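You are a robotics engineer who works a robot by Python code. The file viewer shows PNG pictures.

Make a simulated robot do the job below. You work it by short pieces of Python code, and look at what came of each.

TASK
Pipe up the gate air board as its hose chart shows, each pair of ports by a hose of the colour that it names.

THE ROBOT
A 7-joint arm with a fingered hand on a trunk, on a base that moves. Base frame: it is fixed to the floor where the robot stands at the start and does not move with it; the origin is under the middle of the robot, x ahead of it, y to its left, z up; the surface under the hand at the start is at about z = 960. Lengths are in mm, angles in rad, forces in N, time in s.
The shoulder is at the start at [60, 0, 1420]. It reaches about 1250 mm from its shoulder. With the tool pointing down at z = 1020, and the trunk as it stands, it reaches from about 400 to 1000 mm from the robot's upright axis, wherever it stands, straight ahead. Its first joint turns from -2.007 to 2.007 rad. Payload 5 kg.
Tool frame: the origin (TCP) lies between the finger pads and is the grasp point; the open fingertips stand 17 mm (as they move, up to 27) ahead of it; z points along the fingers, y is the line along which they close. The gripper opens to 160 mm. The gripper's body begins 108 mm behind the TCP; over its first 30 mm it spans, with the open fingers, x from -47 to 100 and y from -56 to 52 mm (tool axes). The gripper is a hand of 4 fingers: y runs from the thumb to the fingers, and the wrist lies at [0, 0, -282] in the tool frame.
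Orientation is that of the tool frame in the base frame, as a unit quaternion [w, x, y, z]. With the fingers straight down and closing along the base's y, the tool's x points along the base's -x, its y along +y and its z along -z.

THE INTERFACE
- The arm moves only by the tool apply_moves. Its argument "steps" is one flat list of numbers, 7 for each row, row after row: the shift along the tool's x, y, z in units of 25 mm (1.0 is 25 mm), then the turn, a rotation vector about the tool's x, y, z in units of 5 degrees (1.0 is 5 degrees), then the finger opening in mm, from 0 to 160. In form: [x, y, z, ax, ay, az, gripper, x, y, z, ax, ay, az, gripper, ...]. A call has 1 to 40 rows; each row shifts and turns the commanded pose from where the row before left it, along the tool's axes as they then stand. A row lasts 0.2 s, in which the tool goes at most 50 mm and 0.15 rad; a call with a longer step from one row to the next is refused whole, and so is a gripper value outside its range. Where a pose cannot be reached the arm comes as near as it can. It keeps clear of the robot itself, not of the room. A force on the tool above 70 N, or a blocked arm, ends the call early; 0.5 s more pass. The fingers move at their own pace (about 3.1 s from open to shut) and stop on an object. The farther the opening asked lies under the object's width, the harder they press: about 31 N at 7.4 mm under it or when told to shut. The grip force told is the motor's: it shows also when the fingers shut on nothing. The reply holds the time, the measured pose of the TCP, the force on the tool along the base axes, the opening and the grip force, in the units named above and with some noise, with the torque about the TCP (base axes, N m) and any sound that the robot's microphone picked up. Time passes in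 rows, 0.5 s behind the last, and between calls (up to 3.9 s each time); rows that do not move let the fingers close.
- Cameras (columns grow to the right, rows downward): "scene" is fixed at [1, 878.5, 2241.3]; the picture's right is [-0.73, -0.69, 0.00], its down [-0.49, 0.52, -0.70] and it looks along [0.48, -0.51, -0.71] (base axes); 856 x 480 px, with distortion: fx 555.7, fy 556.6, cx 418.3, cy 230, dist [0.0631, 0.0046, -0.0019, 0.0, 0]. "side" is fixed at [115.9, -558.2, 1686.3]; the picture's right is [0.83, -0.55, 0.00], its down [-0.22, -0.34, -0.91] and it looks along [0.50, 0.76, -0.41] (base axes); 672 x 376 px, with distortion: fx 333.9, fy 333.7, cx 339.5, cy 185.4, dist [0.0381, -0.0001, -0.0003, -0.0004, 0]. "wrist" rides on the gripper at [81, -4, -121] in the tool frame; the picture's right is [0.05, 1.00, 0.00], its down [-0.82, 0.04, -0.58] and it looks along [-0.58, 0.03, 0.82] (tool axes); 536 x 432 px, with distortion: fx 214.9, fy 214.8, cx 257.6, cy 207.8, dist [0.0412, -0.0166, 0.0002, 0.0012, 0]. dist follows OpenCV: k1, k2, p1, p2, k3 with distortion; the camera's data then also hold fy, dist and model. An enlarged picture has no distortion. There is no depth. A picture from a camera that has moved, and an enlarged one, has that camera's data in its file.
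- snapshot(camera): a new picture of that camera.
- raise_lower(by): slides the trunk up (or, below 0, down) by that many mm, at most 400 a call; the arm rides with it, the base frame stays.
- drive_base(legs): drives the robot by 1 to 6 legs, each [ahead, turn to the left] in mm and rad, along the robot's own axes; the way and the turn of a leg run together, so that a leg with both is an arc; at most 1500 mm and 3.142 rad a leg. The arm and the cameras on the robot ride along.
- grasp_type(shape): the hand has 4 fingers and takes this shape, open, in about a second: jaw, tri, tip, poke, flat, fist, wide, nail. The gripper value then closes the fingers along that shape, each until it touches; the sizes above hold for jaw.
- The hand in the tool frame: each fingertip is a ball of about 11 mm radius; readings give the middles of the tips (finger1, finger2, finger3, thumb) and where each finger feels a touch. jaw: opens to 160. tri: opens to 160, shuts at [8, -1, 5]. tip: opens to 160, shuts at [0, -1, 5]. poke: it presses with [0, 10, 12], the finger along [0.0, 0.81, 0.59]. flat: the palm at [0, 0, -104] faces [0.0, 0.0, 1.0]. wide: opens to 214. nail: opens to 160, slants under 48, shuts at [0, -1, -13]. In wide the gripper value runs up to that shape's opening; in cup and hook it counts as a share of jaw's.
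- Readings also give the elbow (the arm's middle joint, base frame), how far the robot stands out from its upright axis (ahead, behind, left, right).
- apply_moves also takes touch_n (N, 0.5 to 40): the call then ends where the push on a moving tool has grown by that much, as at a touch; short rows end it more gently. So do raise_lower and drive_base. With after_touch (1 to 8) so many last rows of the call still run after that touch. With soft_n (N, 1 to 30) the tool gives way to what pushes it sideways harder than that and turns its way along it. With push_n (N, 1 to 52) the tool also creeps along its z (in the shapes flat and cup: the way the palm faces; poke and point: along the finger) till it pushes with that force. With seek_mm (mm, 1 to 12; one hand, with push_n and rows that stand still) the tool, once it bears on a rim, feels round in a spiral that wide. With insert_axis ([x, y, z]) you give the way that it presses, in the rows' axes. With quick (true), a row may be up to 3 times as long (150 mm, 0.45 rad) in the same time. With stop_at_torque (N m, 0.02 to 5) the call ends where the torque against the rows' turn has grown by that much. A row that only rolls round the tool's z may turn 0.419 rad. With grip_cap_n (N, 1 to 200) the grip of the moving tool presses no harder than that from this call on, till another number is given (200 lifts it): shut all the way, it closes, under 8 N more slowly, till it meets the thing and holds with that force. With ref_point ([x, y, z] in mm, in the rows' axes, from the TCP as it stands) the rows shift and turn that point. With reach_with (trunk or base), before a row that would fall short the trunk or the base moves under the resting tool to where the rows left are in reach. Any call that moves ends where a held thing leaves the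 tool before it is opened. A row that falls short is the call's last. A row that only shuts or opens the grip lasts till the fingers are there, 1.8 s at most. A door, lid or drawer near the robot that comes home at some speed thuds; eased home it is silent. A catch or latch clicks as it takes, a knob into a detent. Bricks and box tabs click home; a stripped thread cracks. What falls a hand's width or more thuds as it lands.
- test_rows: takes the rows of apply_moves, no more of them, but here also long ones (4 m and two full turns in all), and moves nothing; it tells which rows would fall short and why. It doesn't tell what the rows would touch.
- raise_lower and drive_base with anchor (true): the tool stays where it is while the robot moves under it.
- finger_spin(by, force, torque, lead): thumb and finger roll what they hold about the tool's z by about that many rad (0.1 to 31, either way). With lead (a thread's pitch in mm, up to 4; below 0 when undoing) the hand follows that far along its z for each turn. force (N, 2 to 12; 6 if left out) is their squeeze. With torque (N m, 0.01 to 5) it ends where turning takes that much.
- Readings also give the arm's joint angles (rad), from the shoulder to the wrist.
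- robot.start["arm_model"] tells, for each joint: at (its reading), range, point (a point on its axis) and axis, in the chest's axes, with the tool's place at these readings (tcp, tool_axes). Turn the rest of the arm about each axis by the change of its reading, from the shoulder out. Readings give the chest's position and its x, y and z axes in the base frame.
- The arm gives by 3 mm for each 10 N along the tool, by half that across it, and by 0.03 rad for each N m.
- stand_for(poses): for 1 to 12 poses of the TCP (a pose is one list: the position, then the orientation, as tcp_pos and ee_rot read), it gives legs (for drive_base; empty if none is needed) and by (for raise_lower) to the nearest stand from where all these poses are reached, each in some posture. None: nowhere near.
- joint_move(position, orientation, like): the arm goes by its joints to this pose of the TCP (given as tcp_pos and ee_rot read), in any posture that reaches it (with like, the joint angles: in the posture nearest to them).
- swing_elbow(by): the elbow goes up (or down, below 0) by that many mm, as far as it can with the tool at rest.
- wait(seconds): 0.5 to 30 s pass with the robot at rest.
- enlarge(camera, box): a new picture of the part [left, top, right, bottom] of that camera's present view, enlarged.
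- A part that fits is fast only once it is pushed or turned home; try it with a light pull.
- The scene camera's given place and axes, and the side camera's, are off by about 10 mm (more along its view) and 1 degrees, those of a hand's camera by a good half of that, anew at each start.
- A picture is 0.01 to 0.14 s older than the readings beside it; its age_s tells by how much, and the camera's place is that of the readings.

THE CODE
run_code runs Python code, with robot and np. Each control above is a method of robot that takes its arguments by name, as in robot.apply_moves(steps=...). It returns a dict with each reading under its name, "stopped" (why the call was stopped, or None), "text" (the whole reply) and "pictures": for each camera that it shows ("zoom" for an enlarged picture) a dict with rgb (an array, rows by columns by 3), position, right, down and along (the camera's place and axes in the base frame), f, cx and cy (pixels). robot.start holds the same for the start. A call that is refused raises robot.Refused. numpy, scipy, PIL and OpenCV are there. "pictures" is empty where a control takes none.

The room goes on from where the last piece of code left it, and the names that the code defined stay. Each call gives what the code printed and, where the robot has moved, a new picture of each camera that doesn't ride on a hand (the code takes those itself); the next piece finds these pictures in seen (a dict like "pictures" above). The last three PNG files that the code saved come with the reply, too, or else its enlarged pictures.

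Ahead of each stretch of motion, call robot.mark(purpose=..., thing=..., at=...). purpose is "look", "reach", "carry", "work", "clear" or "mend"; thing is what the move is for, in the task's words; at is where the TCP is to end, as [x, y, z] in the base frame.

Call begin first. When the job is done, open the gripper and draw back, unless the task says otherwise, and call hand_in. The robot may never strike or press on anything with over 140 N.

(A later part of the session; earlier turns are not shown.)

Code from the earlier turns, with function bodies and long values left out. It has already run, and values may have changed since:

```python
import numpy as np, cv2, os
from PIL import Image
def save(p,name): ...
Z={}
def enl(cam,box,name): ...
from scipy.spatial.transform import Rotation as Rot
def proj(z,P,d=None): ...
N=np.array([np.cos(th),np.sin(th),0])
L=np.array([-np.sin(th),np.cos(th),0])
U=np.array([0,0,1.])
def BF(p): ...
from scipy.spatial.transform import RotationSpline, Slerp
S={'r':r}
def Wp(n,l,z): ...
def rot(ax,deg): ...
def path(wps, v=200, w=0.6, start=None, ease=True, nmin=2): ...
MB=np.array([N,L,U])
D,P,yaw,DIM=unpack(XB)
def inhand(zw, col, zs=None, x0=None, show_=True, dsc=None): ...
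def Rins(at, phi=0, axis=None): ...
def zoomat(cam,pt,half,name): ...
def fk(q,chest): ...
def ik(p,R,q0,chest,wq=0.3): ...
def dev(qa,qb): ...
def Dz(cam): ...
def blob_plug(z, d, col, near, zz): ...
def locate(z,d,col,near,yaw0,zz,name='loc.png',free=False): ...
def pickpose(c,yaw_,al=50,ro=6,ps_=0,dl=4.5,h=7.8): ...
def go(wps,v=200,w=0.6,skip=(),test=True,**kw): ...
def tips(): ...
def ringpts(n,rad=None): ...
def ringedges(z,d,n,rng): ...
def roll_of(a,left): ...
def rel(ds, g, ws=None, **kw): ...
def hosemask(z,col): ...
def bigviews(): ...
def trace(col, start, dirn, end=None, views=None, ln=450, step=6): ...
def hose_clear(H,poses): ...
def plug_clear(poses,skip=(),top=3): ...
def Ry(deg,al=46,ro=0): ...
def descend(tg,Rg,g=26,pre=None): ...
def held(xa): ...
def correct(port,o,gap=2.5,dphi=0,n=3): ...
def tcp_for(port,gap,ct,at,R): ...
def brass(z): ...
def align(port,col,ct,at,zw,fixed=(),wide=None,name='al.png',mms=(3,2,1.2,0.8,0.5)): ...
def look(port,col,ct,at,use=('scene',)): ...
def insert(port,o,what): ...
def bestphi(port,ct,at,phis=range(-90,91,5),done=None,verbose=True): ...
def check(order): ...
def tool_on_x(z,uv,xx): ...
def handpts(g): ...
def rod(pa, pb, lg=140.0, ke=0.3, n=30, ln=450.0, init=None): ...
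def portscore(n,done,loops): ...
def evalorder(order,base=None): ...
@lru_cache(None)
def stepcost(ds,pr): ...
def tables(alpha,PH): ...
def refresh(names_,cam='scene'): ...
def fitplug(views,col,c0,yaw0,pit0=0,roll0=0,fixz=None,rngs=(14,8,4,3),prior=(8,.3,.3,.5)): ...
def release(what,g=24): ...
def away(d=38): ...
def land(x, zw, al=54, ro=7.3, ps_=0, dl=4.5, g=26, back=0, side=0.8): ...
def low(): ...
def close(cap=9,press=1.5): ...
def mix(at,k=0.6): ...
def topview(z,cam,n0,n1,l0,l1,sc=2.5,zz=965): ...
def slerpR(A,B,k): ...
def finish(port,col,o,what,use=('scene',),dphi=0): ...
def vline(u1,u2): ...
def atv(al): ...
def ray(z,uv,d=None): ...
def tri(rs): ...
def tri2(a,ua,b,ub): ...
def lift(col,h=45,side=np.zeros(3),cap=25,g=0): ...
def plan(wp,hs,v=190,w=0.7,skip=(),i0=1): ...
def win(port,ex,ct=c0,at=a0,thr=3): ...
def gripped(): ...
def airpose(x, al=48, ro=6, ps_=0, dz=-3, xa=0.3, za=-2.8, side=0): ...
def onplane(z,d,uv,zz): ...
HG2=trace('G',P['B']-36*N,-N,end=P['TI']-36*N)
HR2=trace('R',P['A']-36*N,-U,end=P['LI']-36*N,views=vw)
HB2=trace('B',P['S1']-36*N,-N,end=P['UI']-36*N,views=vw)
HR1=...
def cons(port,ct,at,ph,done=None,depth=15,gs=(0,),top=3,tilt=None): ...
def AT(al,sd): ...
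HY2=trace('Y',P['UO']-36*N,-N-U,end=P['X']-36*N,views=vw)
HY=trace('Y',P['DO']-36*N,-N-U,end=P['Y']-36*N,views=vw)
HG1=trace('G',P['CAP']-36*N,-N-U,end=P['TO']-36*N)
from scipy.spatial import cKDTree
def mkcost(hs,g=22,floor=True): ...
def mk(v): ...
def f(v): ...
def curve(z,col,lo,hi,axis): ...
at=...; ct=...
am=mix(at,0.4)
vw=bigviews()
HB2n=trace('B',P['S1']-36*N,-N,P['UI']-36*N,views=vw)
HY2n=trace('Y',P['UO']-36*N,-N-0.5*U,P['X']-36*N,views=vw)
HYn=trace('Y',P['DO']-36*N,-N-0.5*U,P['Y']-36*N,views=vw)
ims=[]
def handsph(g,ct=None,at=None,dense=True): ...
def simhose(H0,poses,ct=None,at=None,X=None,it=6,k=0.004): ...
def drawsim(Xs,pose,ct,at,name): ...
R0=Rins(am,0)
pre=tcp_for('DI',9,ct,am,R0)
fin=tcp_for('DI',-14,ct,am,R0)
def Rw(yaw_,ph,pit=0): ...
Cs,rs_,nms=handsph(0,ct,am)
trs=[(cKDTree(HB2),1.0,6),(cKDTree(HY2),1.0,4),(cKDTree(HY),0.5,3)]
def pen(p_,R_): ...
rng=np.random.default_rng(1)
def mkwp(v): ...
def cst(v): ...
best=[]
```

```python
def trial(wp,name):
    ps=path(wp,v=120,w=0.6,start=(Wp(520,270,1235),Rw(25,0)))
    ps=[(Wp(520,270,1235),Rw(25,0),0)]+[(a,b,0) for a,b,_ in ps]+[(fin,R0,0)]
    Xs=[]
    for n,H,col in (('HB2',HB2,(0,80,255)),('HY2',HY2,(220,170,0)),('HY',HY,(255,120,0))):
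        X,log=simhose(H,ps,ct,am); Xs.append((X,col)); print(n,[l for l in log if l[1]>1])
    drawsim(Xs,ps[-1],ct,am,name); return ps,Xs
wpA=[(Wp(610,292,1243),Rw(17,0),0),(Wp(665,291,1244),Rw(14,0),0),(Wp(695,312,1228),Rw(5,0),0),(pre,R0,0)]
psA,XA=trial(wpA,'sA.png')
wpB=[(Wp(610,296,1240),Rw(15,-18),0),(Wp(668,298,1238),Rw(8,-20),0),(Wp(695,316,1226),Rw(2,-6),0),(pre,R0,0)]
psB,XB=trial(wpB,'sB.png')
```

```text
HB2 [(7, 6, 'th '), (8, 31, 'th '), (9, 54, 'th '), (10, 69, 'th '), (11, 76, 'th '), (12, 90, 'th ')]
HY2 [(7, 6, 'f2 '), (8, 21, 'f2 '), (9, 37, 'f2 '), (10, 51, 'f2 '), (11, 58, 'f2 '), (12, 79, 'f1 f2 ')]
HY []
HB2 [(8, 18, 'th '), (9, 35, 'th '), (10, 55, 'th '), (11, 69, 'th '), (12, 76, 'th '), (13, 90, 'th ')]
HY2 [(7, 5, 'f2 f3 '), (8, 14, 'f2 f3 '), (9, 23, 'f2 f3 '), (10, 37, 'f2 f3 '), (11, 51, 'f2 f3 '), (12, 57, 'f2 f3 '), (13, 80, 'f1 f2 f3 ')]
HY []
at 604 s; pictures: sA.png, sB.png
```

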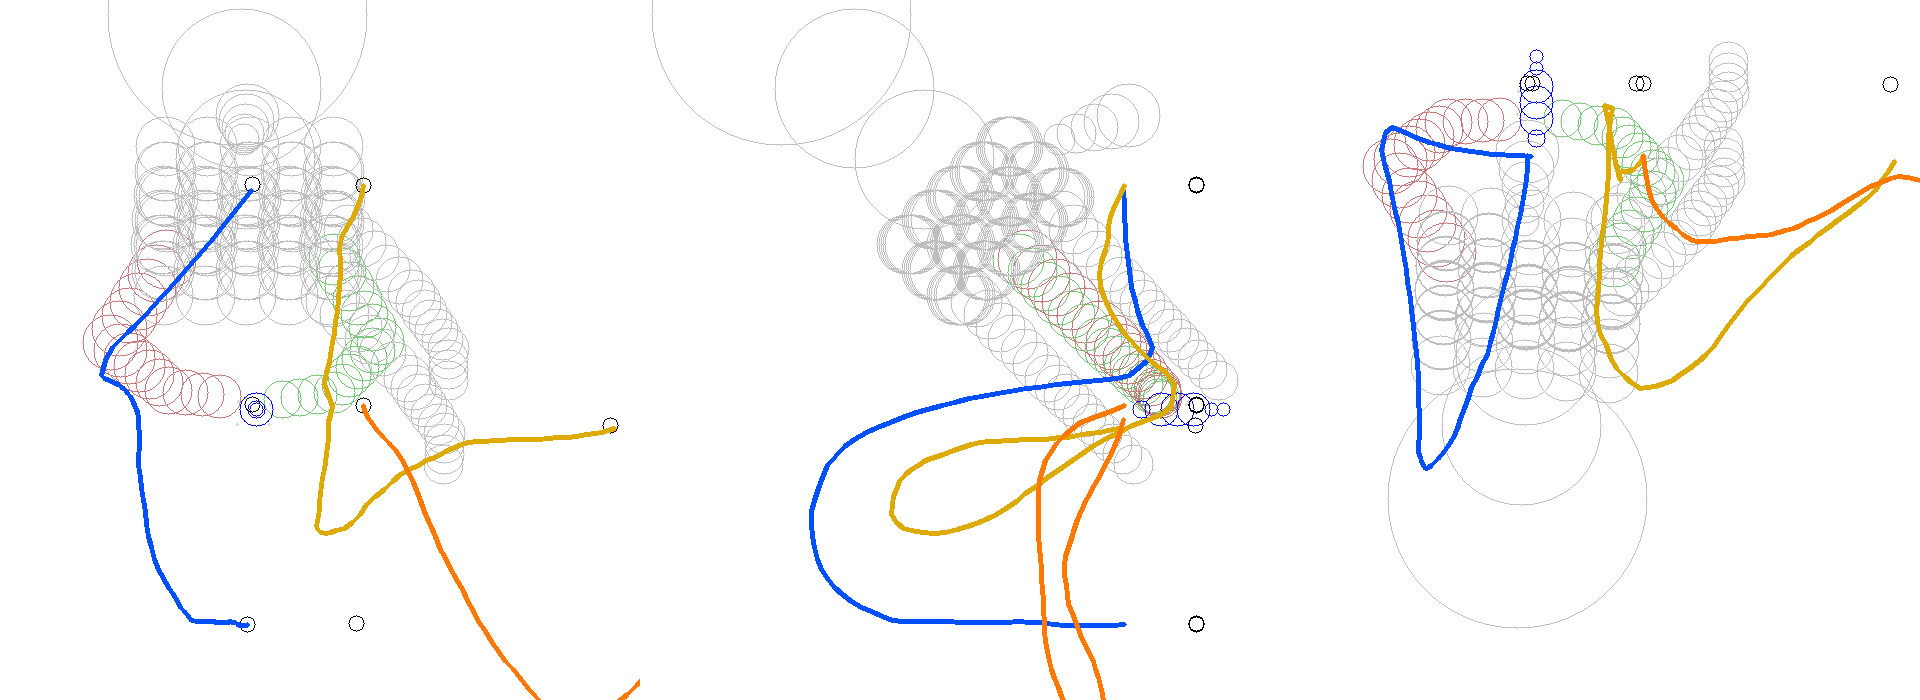

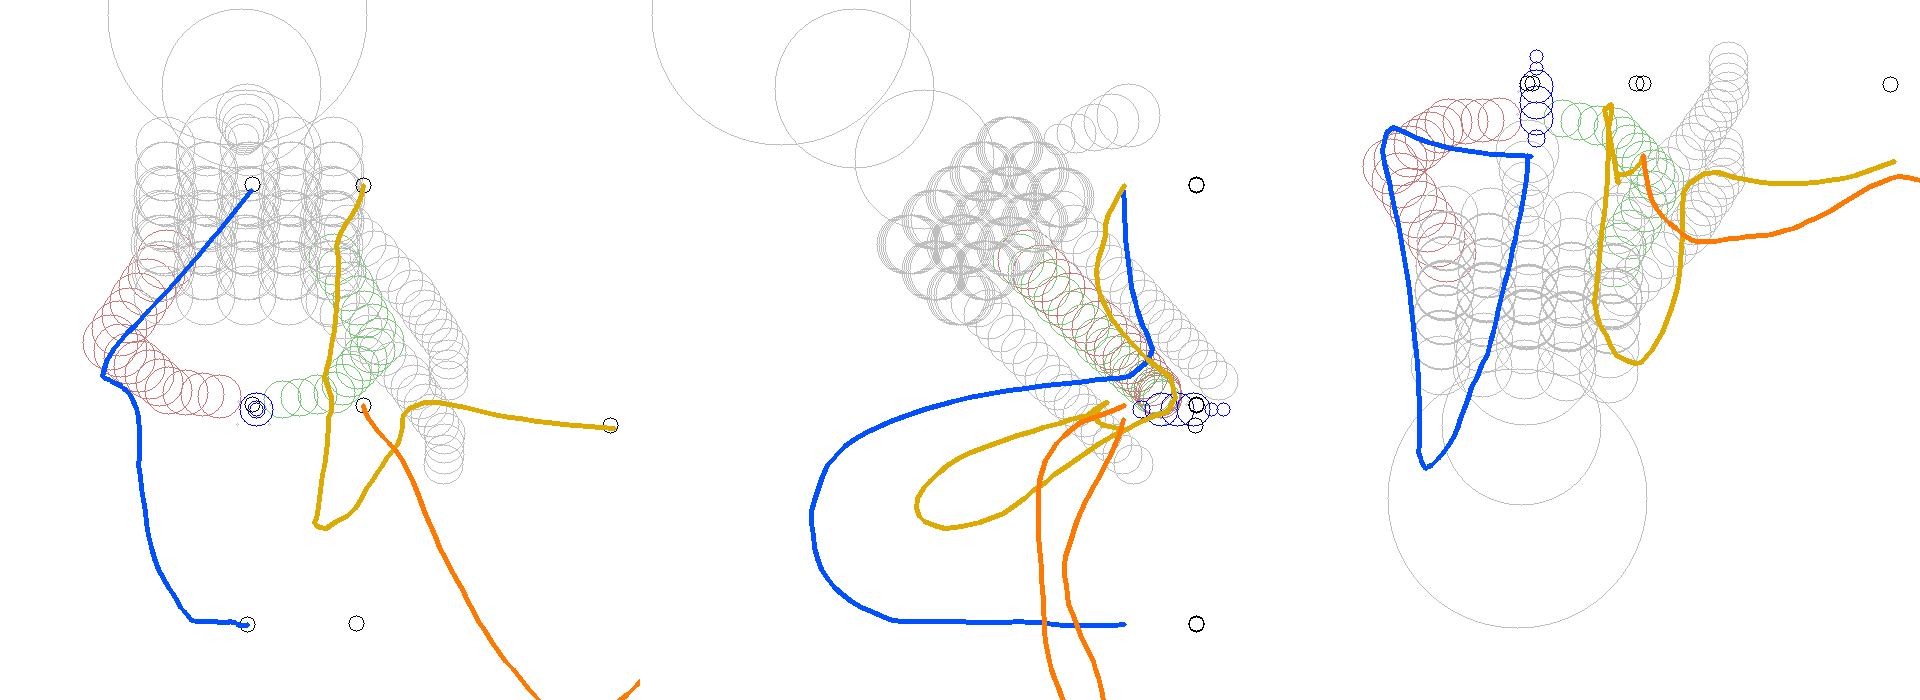

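```python
wp1=[(Wp(480,120,1130),Rw(88,0),0),(Wp(530,235,1222),Rw(48,0),0),(Wp(600,290,1243),Rw(20,0),0)]
ps=plan(wp1+wpA[1:],dict(HB2=HB2,HY2=HY2,HY=HY,HG1=HG1,HG2=HG2,HR1=HR1,HR2=HR2),v=190,w=0.7)
ps=plan(wp1,dict(HB2=HB2,HY2=HY2),v=190,w=0.7)
```

```text
rows 20
HB2 [((1, 15, 58), 'th'), ((19, 18, 53), 'palm')]
HY2 [((-9, 18, 8), 'f1'), ((-6, 18, 14), 'f2')]
HY [((5, 18, 1), 'f2'), ((12, 18, 9), 'f3')]
HG1 [((50, 0, 48), 'wr'), ((57, 1, 40), 'palm')]
HG2 [((79, 3, 27), 'f3'), ((102, 3, 18), 'f1')]
HR1 [((57, 0, 15), 'wr'), ((122, 0, 23), 'palm')]
HR2 [((39, 1, 42), 'f3'), ((43, 0, 40), 'palm')]
[((6.9, 18), ('f2', 'DO')), ((23.6, 18), ('cam', 'UI')), ((25.6, 18), ('f1', 'DO'))]
[((6.0, 18), ('f1', 'DOWN')), ((10.7, 18), ('th', 'frame')), ((25.9, 18), ('nail', 'DOWN'))]
every row is in reach
rows 16
HB2 [((40, 14, 48), 'th'), ((58, 14, 53), 'nail')]
HY2 [((35, 14, 56), 'f3'), ((49, 11, 58), 'f1')]
[((92.7, 14), ('f1', 'DO')), ((97.8, 14), ('f1', 'X')), ((103.9, 14), ('f1', 'UO'))]
[((68.1, 0), ('f3', 'tray')), ((88.1, 0), ('nail', 'tray')), ((89.6, 0), ('th', 'tray'))]
every row is in reach
at 604 s; pictures: scene, side
```

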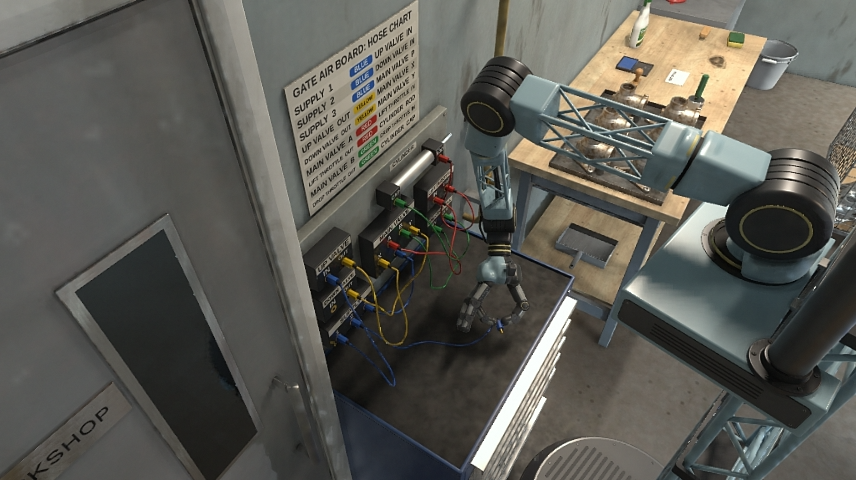

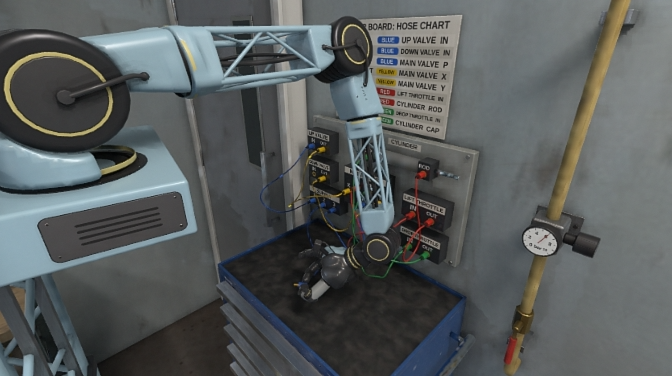

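```python
wp1=[(Wp(480,120,1130),Rw(88,0),0),(Wp(530,235,1222),Rw(48,0),0),(Wp(628,291,1243),Rw(17,0),0)]
r=go(wp1,v=190,w=0.7); tips()
zw=enl('wrist',[205,160,305,240],'zw'); os.remove('zw.png')
ct2,at2=inhand(zw,'B',x0=(ct,at)); os.remove('ih.png')
zw=robot.snapshot(camera='wrist')['pictures']['wrist']; save(zw,'c.png')
z1=zoomat('scene',Wp(650,280,1170),120,'a'); z2=zoomat('side',Wp(650,280,1170),90,'b')
```

```text
[((58.2, 0), ('f3', 'tray')), ((75.9, 0), ('nail', 'tray')), ((76.4, 0), ('th', 'tray'))]
t 607.7 stop None tcpBF [ 627.9  291.6 1240.8] F [-0.2 -0.4 -0.3] w 5.5 gf 11.4 q [-0.66  0.88  0.14  2.27  0.39 -0.82  1.44]
   fingertips: [[30.5, 93.3, 5.0], [0.3, 13.0, -11.7], [-29.9, 93.3, 5.4], [0.5, -17.6, -14.3]]
   touch: [-, [-2.8, 6.2, -2.8], -, [-2.1, -9.3, -2.1]]
   joints allow a turn about the tool's z of: [2.967, -4.189]
   err [-0.1  0.6 -2.2] [0.41 0.28 0.19]
tips [[675.4, 207.3, 1257.9], [623.4, 277.0, 1249.2], [634.0, 197.1, 1215.1], [614.2, 306.2, 1251.5]]
in hand c [ 1.7 -0.3 -1.8] alpha 44.1 side -3.5 sd [0.1 0.1 0.2] [0.2 0.3] off [0. 0. 0.] n 101 0
at 608 s; pictures: scene, side, c.png, a.png, b.png
```

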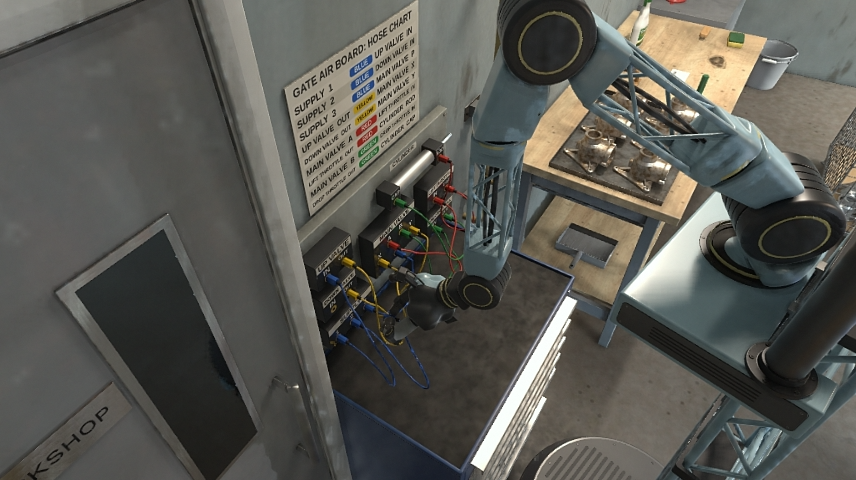

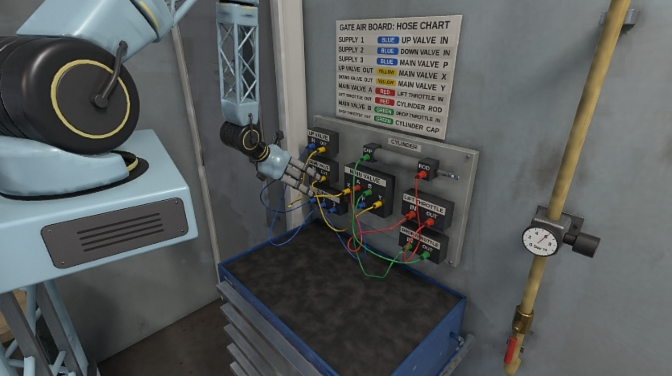

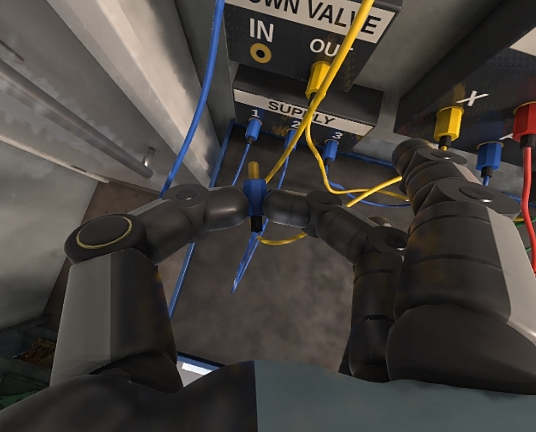

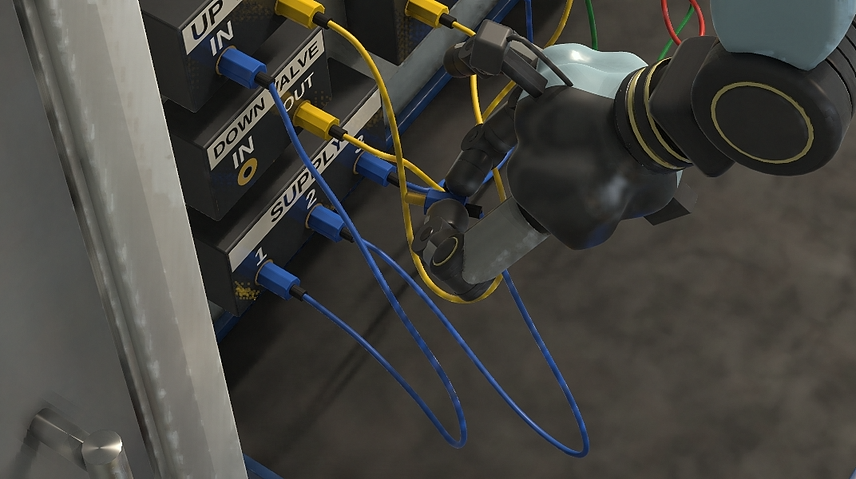

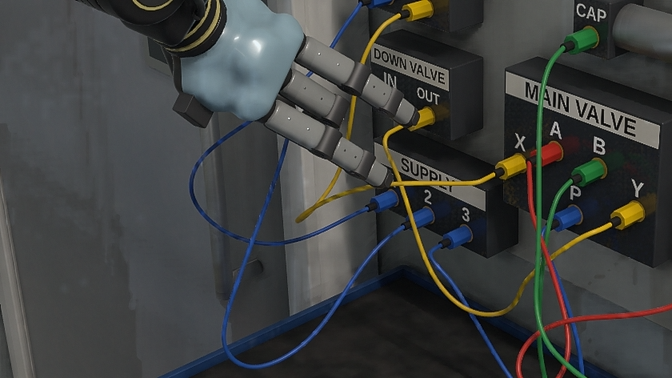

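```python
ct,at=ct2,at2; am=AT(43.3,-3.3)
for ph in (-3,-1.5,0,1.5): print(ph,cons('DI',ct,am,ph,gs=(0,),top=4))
R0=Rins(am,-0.5); pre=tcp_for('DI',9,ct,am,R0)
robot.mark(purpose='carry',thing='blue plug to DOWN VALVE IN',at=pre.round().tolist())
wp=[(Wp(665,293,1243),Rw(14,0),0),(Wp(697,313,1227),Rw(5,0),0),(pre,R0,0)]
r=go(wp,v=100,w=0.6); tips()
o1,o2=look('DI','B',ct,am,use=('scene',))
print(o1[0],o2[0],S['nfix'])
save(Z['wide'],'wide.png')
```

```text
-3 [(-1.0, 'f2/DO'), (-0.8, 'f1/DOWN'), (8.3, 'th/DOWN'), (8.3, 'th/frame')]
-1.5 [(-1.1, 'f1/DOWN'), (-0.4, 'f2/DO'), (7.3, 'th/frame'), (8.3, 'th/DOWN')]
0 [(-1.6, 'f1/DOWN'), (0.3, 'f2/DO'), (6.4, 'th/frame'), (8.4, 'th/DOWN')]
1.5 [(-2.3, 'f1/DOWN'), (1.0, 'f2/DO'), (5.5, 'th/frame'), (8.4, 'th/DOWN')]
[((6.4, 7), ('f1', 'DOWN')), ((10.2, 7), ('th', 'frame')), ((26.1, 7), ('nail', 'DOWN'))]
t 610.3 stop None tcpBF [ 725.3  320.7 1213.6] F [-1.1  0.2 -0.2] w 4.7 gf 11.7 q [-0.81  0.98  0.01  1.94  0.89 -0.61  1.3 ]
   fingertips: [[30.5, 93.3, 5.0], [0.3, 13.0, -11.7], [-29.9, 93.3, 5.4], [0.1, -17.9, -13.3]]
   touch: [-, [-2.8, 5.8, -3.1], -, [-3.1, -8.9, -3.1]]
   joints allow a turn about the tool's z of: [2.793, -5.76]
   err [-0.4 -0.6  1. ] [-0.56 -0.36 -0.  ]
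tips [[745.5, 226.1, 1231.2], [716.7, 308.2, 1222.3], [702.0, 228.6, 1189.3], [717.3, 339.1, 1223.3]]
tip-port [-10.19  -2.25   0.81] yaw 1.1 pitch -0.2 board off [ 1.4 -0.2 -0.9] [(63, {'DI': 48}), (0, {'DI': 48})]
ray shift 4.2 score 46
tip-port [-9.02 -2.37 -2.41] yaw 1.0 pitch 0.8 board off [ 1.2 -0.2 -0.5] [(69, {'DI': 48}), (0, {'DI': 48}), (52, {})]
[-10.19392381  -2.2525279    0.81245032] [-9.02009727 -2.36709796 -2.41250504] 52
at 611 s; pictures: scene, side, al.png, wide.png
```

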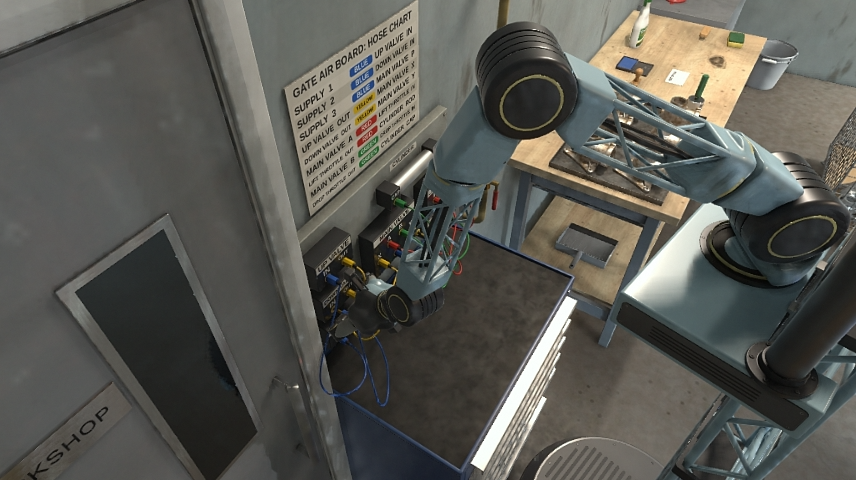

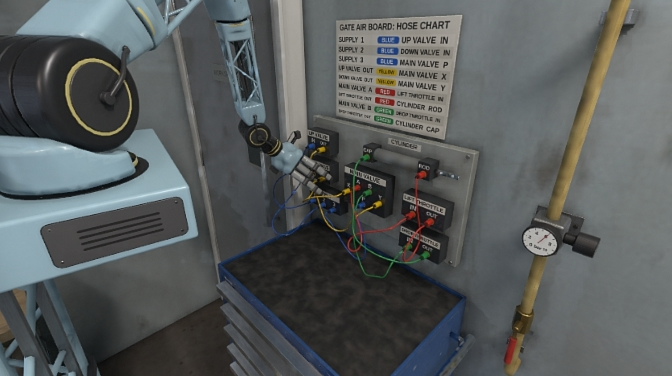

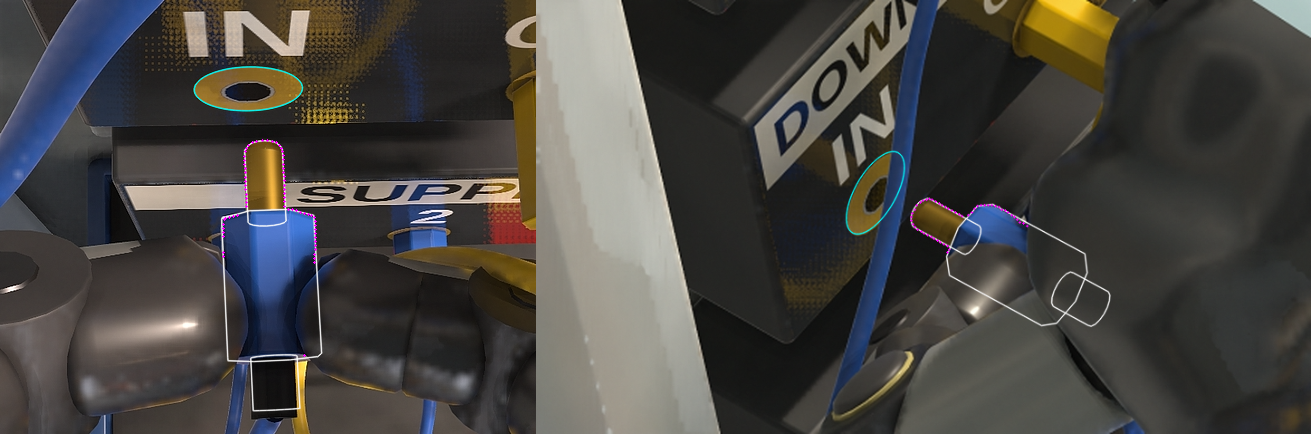

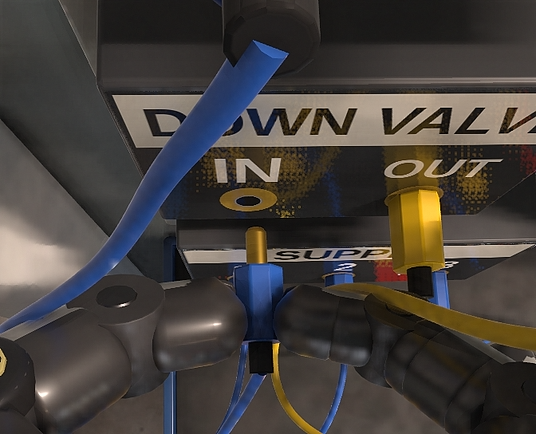

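```python
c_,a_=held(o2[2]); print(cons('DI',c_,a_,-0.5,gs=(0,),top=4))
o1,o2=finish('DI','B',o2,('blue','DOWN VALVE IN'),use=('scene',),dphi=0)
print(o1[0],o2[0])
```

```text
[(-1.5, 'f1/DOWN'), (1.6, 'f2/DO'), (5.8, 'th/frame'), (8.6, 'th/DOWN')]
held [1.2 0.1 0.1] alpha 42.6 move [6.  2.8 2.8] turn 1.3
t 611.9 stop None tcpBF [ 730.3  323.2 1217.6] F [-0.3  0.1 -0.4] w 4.7 gf 11.3 q [-0.82  0.97  0.01  1.92  0.93 -0.58  1.28]
   fingertips: [[29.8, 94.0, 5.4], [0.3, 13.0, -11.7], [-29.9, 93.9, 4.9], [0.1, -17.9, -13.3]]
   touch: [-, [-2.8, 5.8, -3.4], -, [-2.7, -9.5, -2.7]]
   joints allow a turn about the tool's z of: [2.793, -6.109]
tip-port [-3.37  0.39  0.11] yaw -0.1 pitch -1.0 board off [ 2.1 -0.4 -1.2] [(72, {'DI': 39}), (0, {'DI': 40})]
ray shift 3.5 score 41
tip-port [-3.2   0.38 -0.5 ] yaw -0.2 pitch -1.2 board off [ 2.  -0.5 -0.7] [(69, {'DI': 39}), (0, {'DI': 41}), (42, {})]
t 614.2 stop stopped in row 7: the force on the tool changed by as much as was asked; the commanded pose now lies on the row's line, as far along as the tool got tcpBF [ 739.   323.7 1216.8] F [ 1.2  0.5 -0.1] w 3.1 gf 25.4 q [-0.81  0.98  0.    1.9   0.93 -0.56  1.27]
   fingertips: [[30.1, 95.0, 4.3], [1.0, 12.7, -9.3], [-30.1, 93.4, 3.4], [0.1, -17.9, -13.3]]
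   touch: [-, [-2.0, 6.3, -2.2], -, [-2.4, -9.0, -2.6]]
   joints allow a turn about the tool's z of: [2.793, -6.109]
   stopped in row 7: the force on the tool changed by as much as was asked; the commanded pose now lies on the row's line, as far along as the tool got
depth 5.5
t 616.5 stop None tcpBF [ 747.4  323.7 1216.7] F [-13.7  -0.9  -1.8] w 3.1 gf 25.0 q [-0.81  0.98 -0.01  1.88  0.95 -0.54  1.24]
   fingertips: [[30.1, 98.0, 3.0], [1.0, 12.7, -9.3], [-29.8, 93.6, 5.3], [-1.0, -16.3, -13.0]]
   touch: [[33.0, 85.6, -10.7], [-3.3, 7.1, -2.4], -, [-1.7, -8.8, -1.7]]
   joints allow a turn about the tool's z of: [2.967, -6.109]
   heard: snap
depth 13.9
SNAP DI
[-3.37072423  0.39164078  0.11123576] [-3.20218511  0.3766635  -0.50302978]
at 616 s; pictures: scene, side, al.png, zw.png
```

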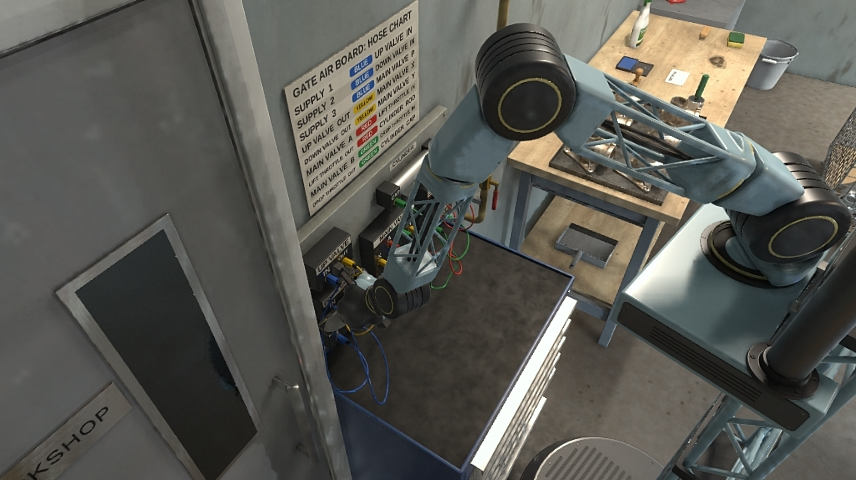

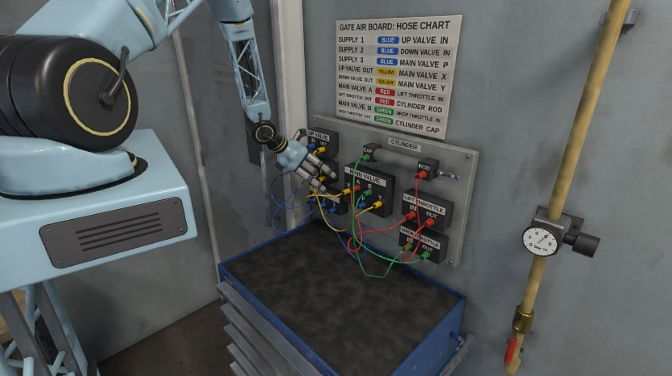

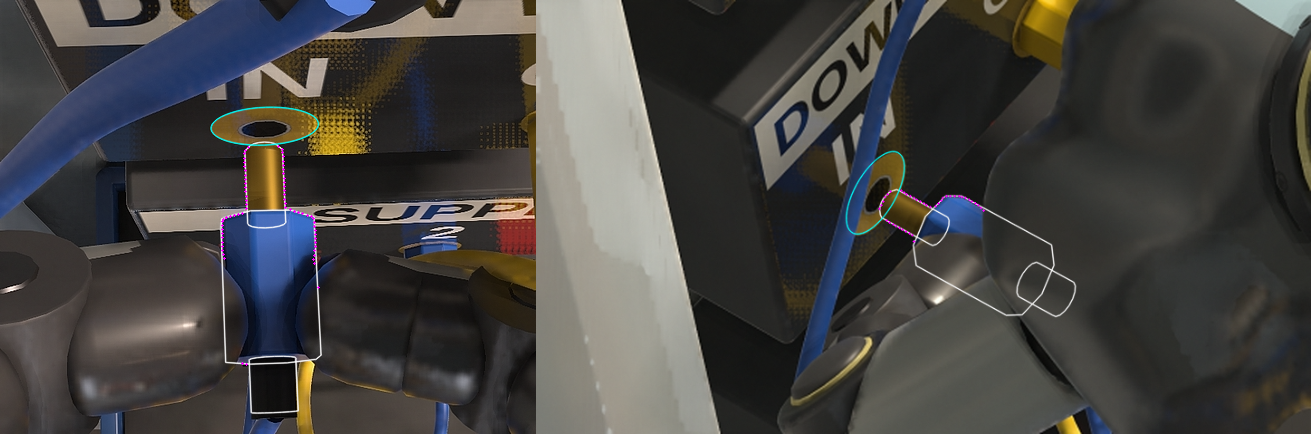

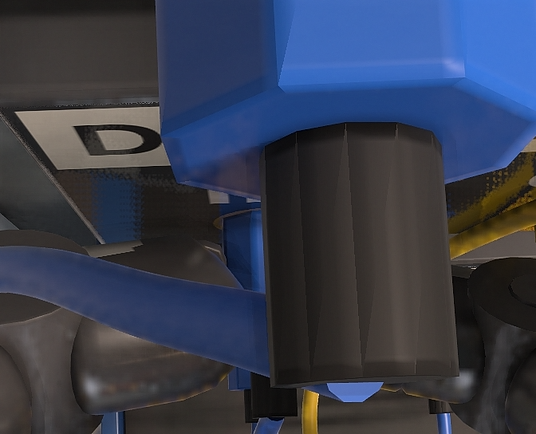

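```python
c_,a_=held(o2[2])
for g in (16,20,24): print(g,cons('DI',c_,a_,-0.5,gs=(g,),depth=13,top=5))
zw=robot.snapshot(camera='wrist')['pictures']['wrist']; save(zw,'c.png')
z1=zoomat('scene',Wp(700,300,1200),80,'a'); z2=zoomat('side',Wp(700,260,1200),70,'b')
```

```text
16 [(-3.0, 'th/DOWN'), (-1.6, 'f2/DO'), (-1.5, 'f2/DOWN'), (1.2, 'cam/UP'), (1.8, 'palm/UI')]
20 [(-3.1, 'f2/DO'), (-1.3, 'f2/DOWN'), (-1.2, 'th/DOWN'), (1.2, 'cam/UP'), (1.8, 'palm/UI')]
24 [(-4.6, 'f2/DO'), (-1.2, 'f2/DOWN'), (0.7, 'th/DOWN'), (1.2, 'cam/UP'), (1.8, 'palm/UI')]
at 616 s; pictures: c.png, a.png, b.png
```

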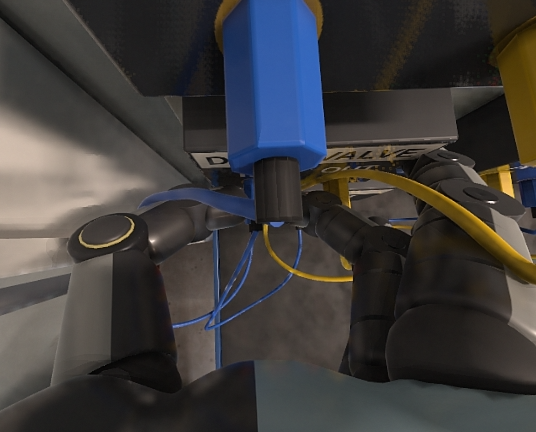

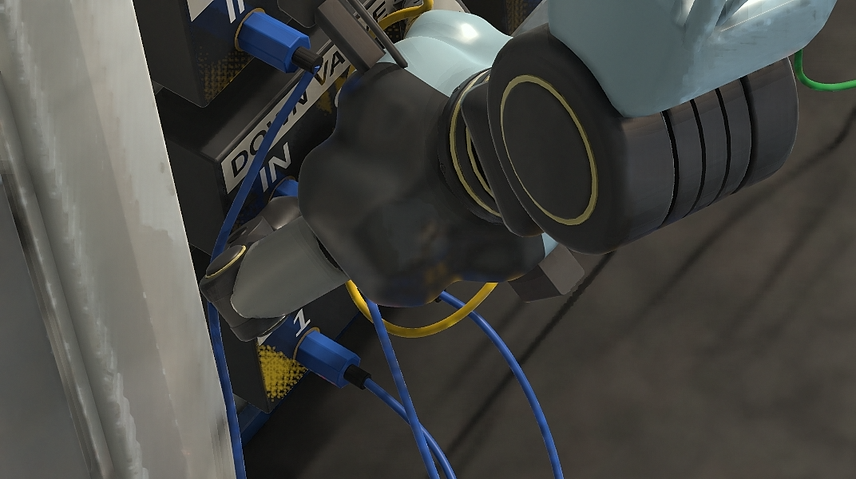

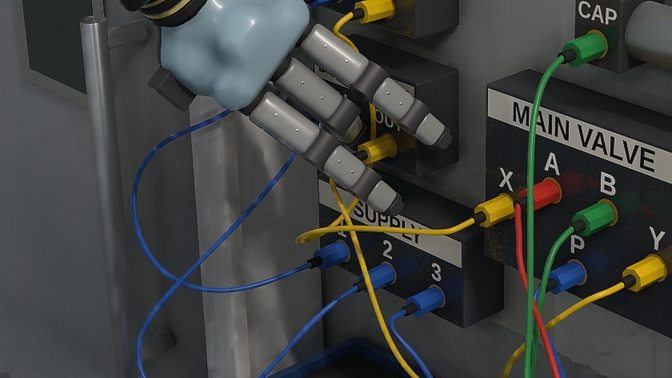

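```python
r=release('blue plug in DOWN VALVE IN',g=18); tips()
pa,Ra=away(44); print(BF(pa))
r=go([(pa-3*L,rot(U,3)@Ra,18)],v=90,w=0.5); tips()
zw=robot.snapshot(camera='wrist')['pictures']['wrist']; save(zw,'c.png')
z1=zoomat('scene',Wp(700,300,1200),80,'a'); z2=zoomat('side',Wp(700,260,1200),70,'b')
```

```text
t 618.1 stop None tcpBF [ 747.5  321.8 1217.5] F [-1.4 -0.2 -0.2] w 19.8 gf 0.1 q [-0.81  0.98 -0.    1.88  0.95 -0.55  1.25]
   fingertips: [[30.2, 129.3, -19.8], [0.5, 19.7, -12.0], [-30.9, 124.9, -14.6], [1.1, -23.5, -14.8]]
   touch: [-, [-2.8, 50.2, -9.7], -, -]
   joints allow a turn about the tool's z of: [2.793, -6.109]
tips [[746.3, 192.1, 1252.3], [738.2, 302.7, 1226.6], [705.5, 199.8, 1207.0], [740.0, 345.9, 1229.2]]
[ 712.3  323.7 1246. ]
[((6.2, 0), ('th', 'frame')), ((7.7, 0), ('nail', 'DOWN')), ((10.6, 0), ('th', 'DOWN'))]
t 619.5 stop None tcpBF [ 712.9  320.4 1244.7] F [0.5 0.3 0.8] w 17.7 gf 0.1 q [-0.81  0.9   0.02  2.    0.88 -0.58  1.28]
   fingertips: [[29.6, 125.3, -15.3], [0.3, 18.9, -12.2], [-30.9, 124.9, -14.6], [0.5, -22.7, -14.3]]
   joints allow a turn about the tool's z of: [2.967, -5.934]
   err [ 0.7 -0.3 -1.3] [-0.07 -0.14  0.06]
tips [[721.4, 194.9, 1276.0], [704.4, 301.7, 1253.8], [677.5, 196.3, 1234.3], [704.1, 343.3, 1255.5]]
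at 620 s; pictures: scene, side, c.png, a.png, b.png
```

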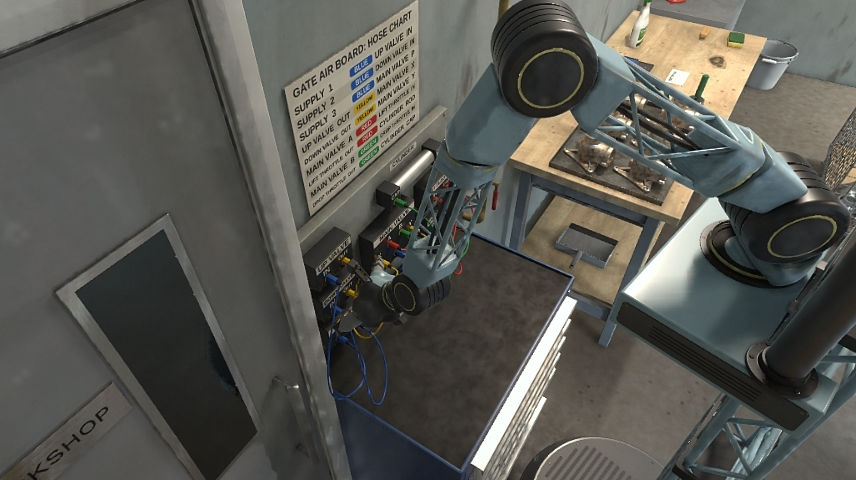

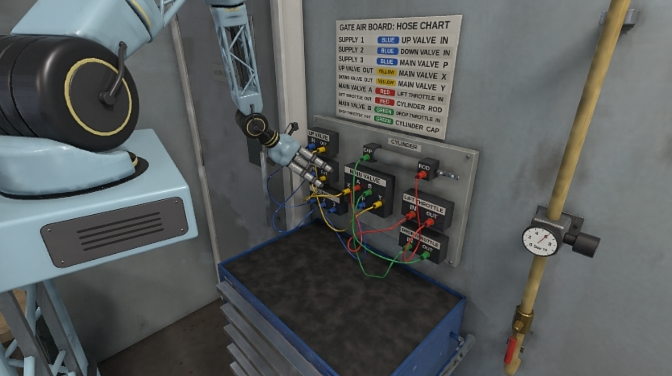

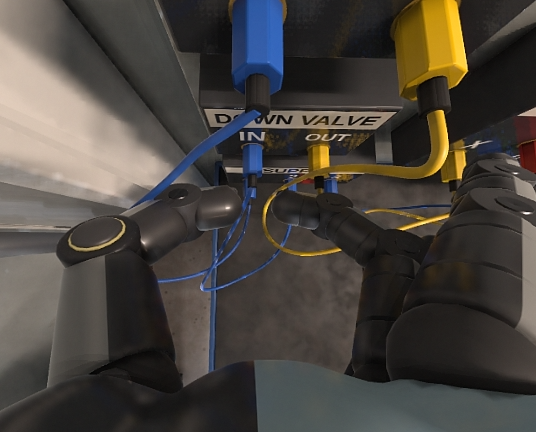

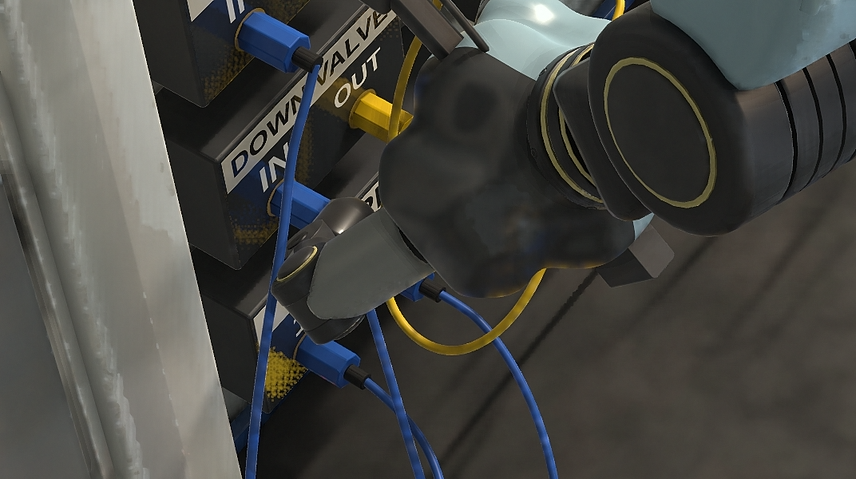

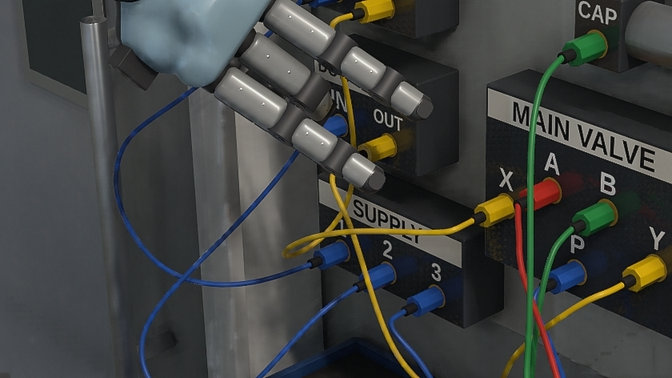

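```python
wp=[(Wp(660,312,1255),Rw(7,0),18),(Wp(590,292,1268),Rw(16,0),24),(Wp(490,210,1262),Rw(34,0),100)]
ps=plan(wp,dict(HB2=HB2,HY2=HY2,HY=HY,HG1=HG1),v=130,w=0.6)
robot.mark(purpose='clear',thing='hand away from the piped board',at=wp[-1][0].round().tolist())
r=go(wp,v=130,w=0.6); tips()
zw=robot.snapshot(camera='wrist')['pictures']['wrist']; save(zw,'c.png')
z1=zoomat('scene',Wp(740,90,1220),130,'a'); z2=zoomat('side',Wp(740,60,1220),125,'b')
```

```text
rows 12
HB2 [((-4, 0, 62), 'th'), ((13, 1, 61), 'nail')]
HY2 [((-9, 0, 15), 'f2'), ((24, 1, 16), 'nail')]
HY [((46, 0, 4), 'f2'), ((56, 0, 3), 'nail')]
HG1 [((111, 10, 19), 'f1'), ((119, 10, 31), 'f3')]
[((49.5, 0), ('nail', 'DI')), ((53.1, 0), ('th', 'DI')), ((53.5, 0), ('f2', 'DO'))]
[((43.9, 0), ('th', 'frame')), ((53.3, 0), ('f1', 'MAIN')), ((63.3, 0), ('f1', 'DOWN'))]
would fall short: row 10, 11, 12 (row 10: joint 4 at its end (1 is at the shoulder); short by 15.0 mm and 0.035 rad; the last pose is in reach with the trunk moved by -400.0 mm; with reach_with the robot looks for a place from which the rows are in reach)
[((26.1, 0), ('th', 'frame')), ((41.8, 0), ('f1', 'MAIN')), ((48.0, 0), ('nail', 'DOWN'))]
Traceback (most recent call last):
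  File "code323", line 5, in <module>
    r=go(wp,v=130,w=0.6); tips()
  File "code43", line 45, in go
    if not t.startswith('every'): raise RuntimeError(t)
                                  ^^^^^^^^^^^^^^^^^^^^^
RuntimeError: would fall short: row 10, 11, 12 (row 10: joint 4 at its end (1 is at the shoulder); short by 15.0 mm and 0.035 rad; the last pose is in reach with the trunk moved by -400.0 mm; with reach_with the robot looks for a place from which the rows are in reach)
fingertips at the last pose, as now bent (base frame): [[531.0, 216.0, 1295.0], [446.0, 282.0, 1273.0], [499.0, 187.0, 1254.0], [417.0, 311.0, 1274.0]]
at 620 s; pictures: scene, side
```

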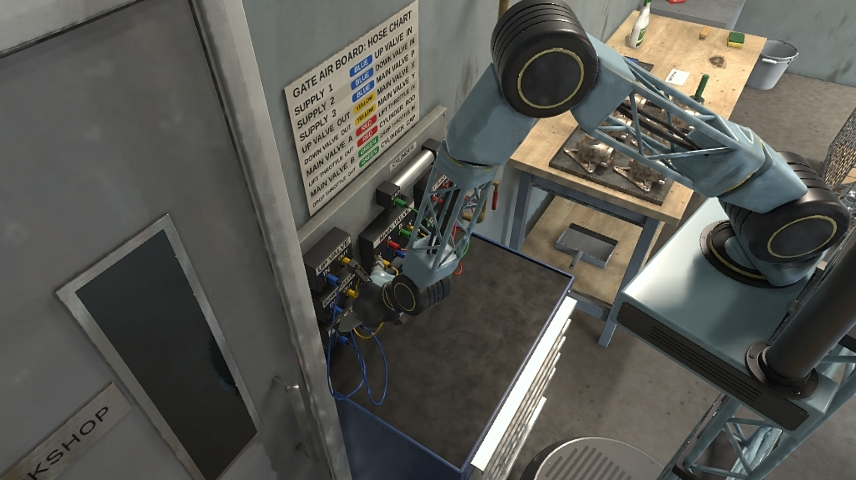

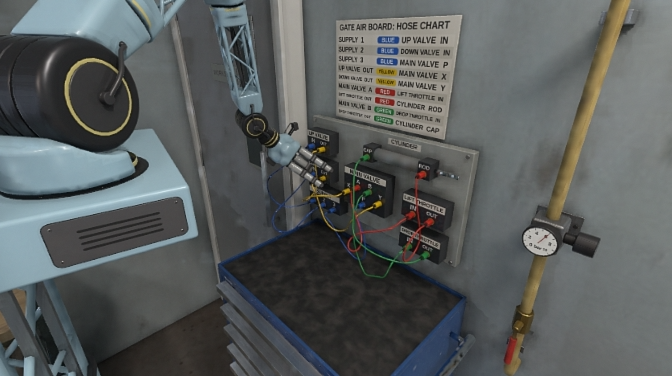

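```python
for e in [(Wp(505,250,1250),Rw(22,0,18),90),(Wp(490,240,1235),Rw(25,0,25),90),(Wp(500,225,1225),Rw(45,0,10),90)]:
    wp=[(Wp(660,312,1255),Rw(7,0),18),(Wp(590,292,1266),Rw(16,0,4),24),e]
    print(BF(e[0]),e[1][:,2].round(2)); ps=plan(wp,dict(HB2=HB2,HY2=HY2),v=130,w=0.6,i0=4)
```

```text
[ 505.  250. 1250.] [ 0.38  0.2  -0.9 ]
rows 11
HB2 [((34, 0, 52), 'th'), ((43, 0, 56), 'nail')]
HY2 [((50, 0, 14), 'f2'), ((50, 0, 15), 'nail')]
[((108.2, 0), ('f1', 'X')), ((108.3, 0), ('f1', 'UO')), ((111.6, 0), ('f2', 'UO'))]
[((99.5, 0), ('f1', 'MAIN')), ((113.6, 0), ('f1', 'UP')), ((114.2, 0), ('th', 'frame'))]
every row is in reach
[ 490.  240. 1235.] [ 0.28  0.15 -0.95]
rows 12
HB2 [((33, 0, 52), 'th'), ((42, 0, 56), 'nail')]
HY2 [((49, 0, 14), 'f2'), ((49, 0, 15), 'nail')]
[((107.8, 0), ('f1', 'X')), ((107.9, 0), ('f1', 'UO')), ((110.9, 0), ('f2', 'UO'))]
[((99.1, 0), ('f1', 'MAIN')), ((112.8, 0), ('th', 'frame')), ((113.2, 0), ('f1', 'UP'))]
every row is in reach
[ 500.  225. 1225.] [ 0.34  0.43 -0.84]
rows 12
HB2 [((33, 0, 52), 'th'), ((43, 0, 56), 'nail')]
HY2 [((51, 0, 14), 'f2'), ((51, 0, 15), 'nail')]
[((109.6, 0), ('f1', 'X')), ((109.7, 0), ('f1', 'UO')), ((112.6, 0), ('f2', 'UO'))]
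[((101.7, 0), ('f1', 'MAIN')), ((113.2, 0), ('th', 'frame')), ((115.6, 0), ('f1', 'UP'))]
every row is in reach
at 620 s; pictures: scene, side
```

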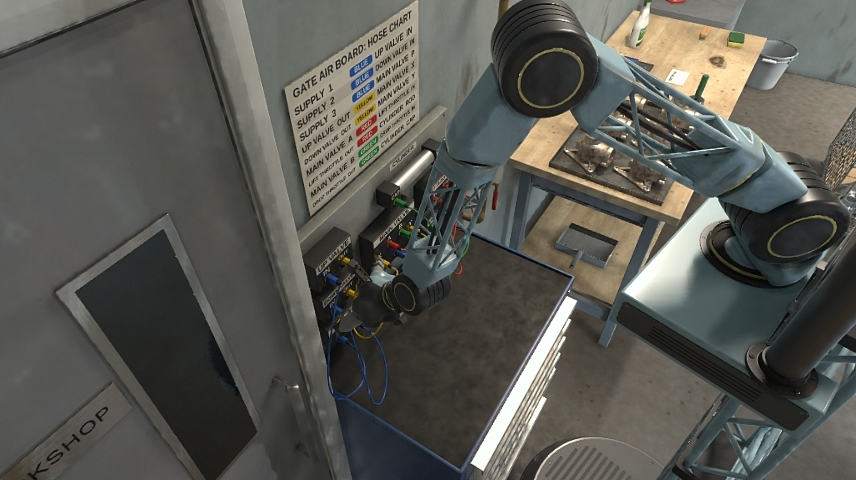

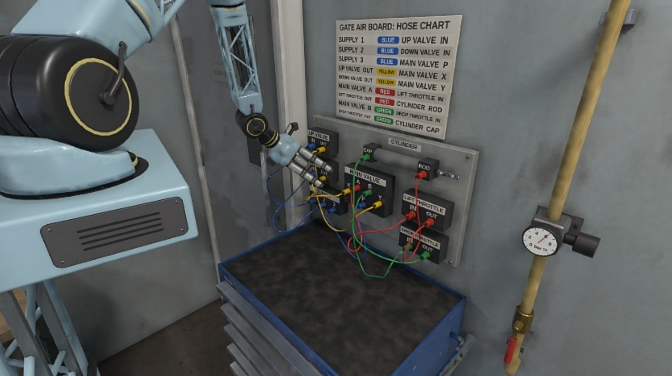

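```python
wp=[(Wp(660,312,1255),Rw(7,0),18),(Wp(590,292,1266),Rw(16,0,4),24),(Wp(490,245,1245),Rw(22,0,22),100)]
robot.mark(purpose='clear',thing='hand away from the piped board',at=wp[-1][0].round().tolist())
r=go(wp,v=130,w=0.6); tips()
zw=robot.snapshot(camera='wrist')['pictures']['wrist']; save(zw,'c.png')
z1=zoomat('scene',Wp(740,90,1220),130,'a'); z2=zoomat('side',Wp(740,60,1220),125,'b')
```

```text
[((25.5, 0), ('th', 'frame')), ((41.5, 0), ('f1', 'MAIN')), ((47.3, 0), ('nail', 'DOWN'))]
t 622.8 stop None tcpBF [ 489.7  244.6 1247.3] F [ 0.1 -0.6  0.2] w 56.9 gf 0.1 q [-0.67  0.7   0.13  2.43  0.5  -0.39  1.3 ]
   fingertips: [[29.6, 125.3, -15.3], [0.1, 41.5, -0.5], [-30.9, 124.9, -14.6], [-0.2, -44.2, -3.9]]
   joints allow a turn about the tool's z of: [2.967, -5.236]
   err [-0.3 -0.4  2.3] [ 0.19  0.24 -0.1 ]
tips [[550.8, 133.5, 1274.4], [503.0, 205.3, 1248.5], [497.7, 115.4, 1251.8], [473.9, 285.9, 1250.1]]
at 623 s; pictures: scene, side, c.png, a.png, b.png
```

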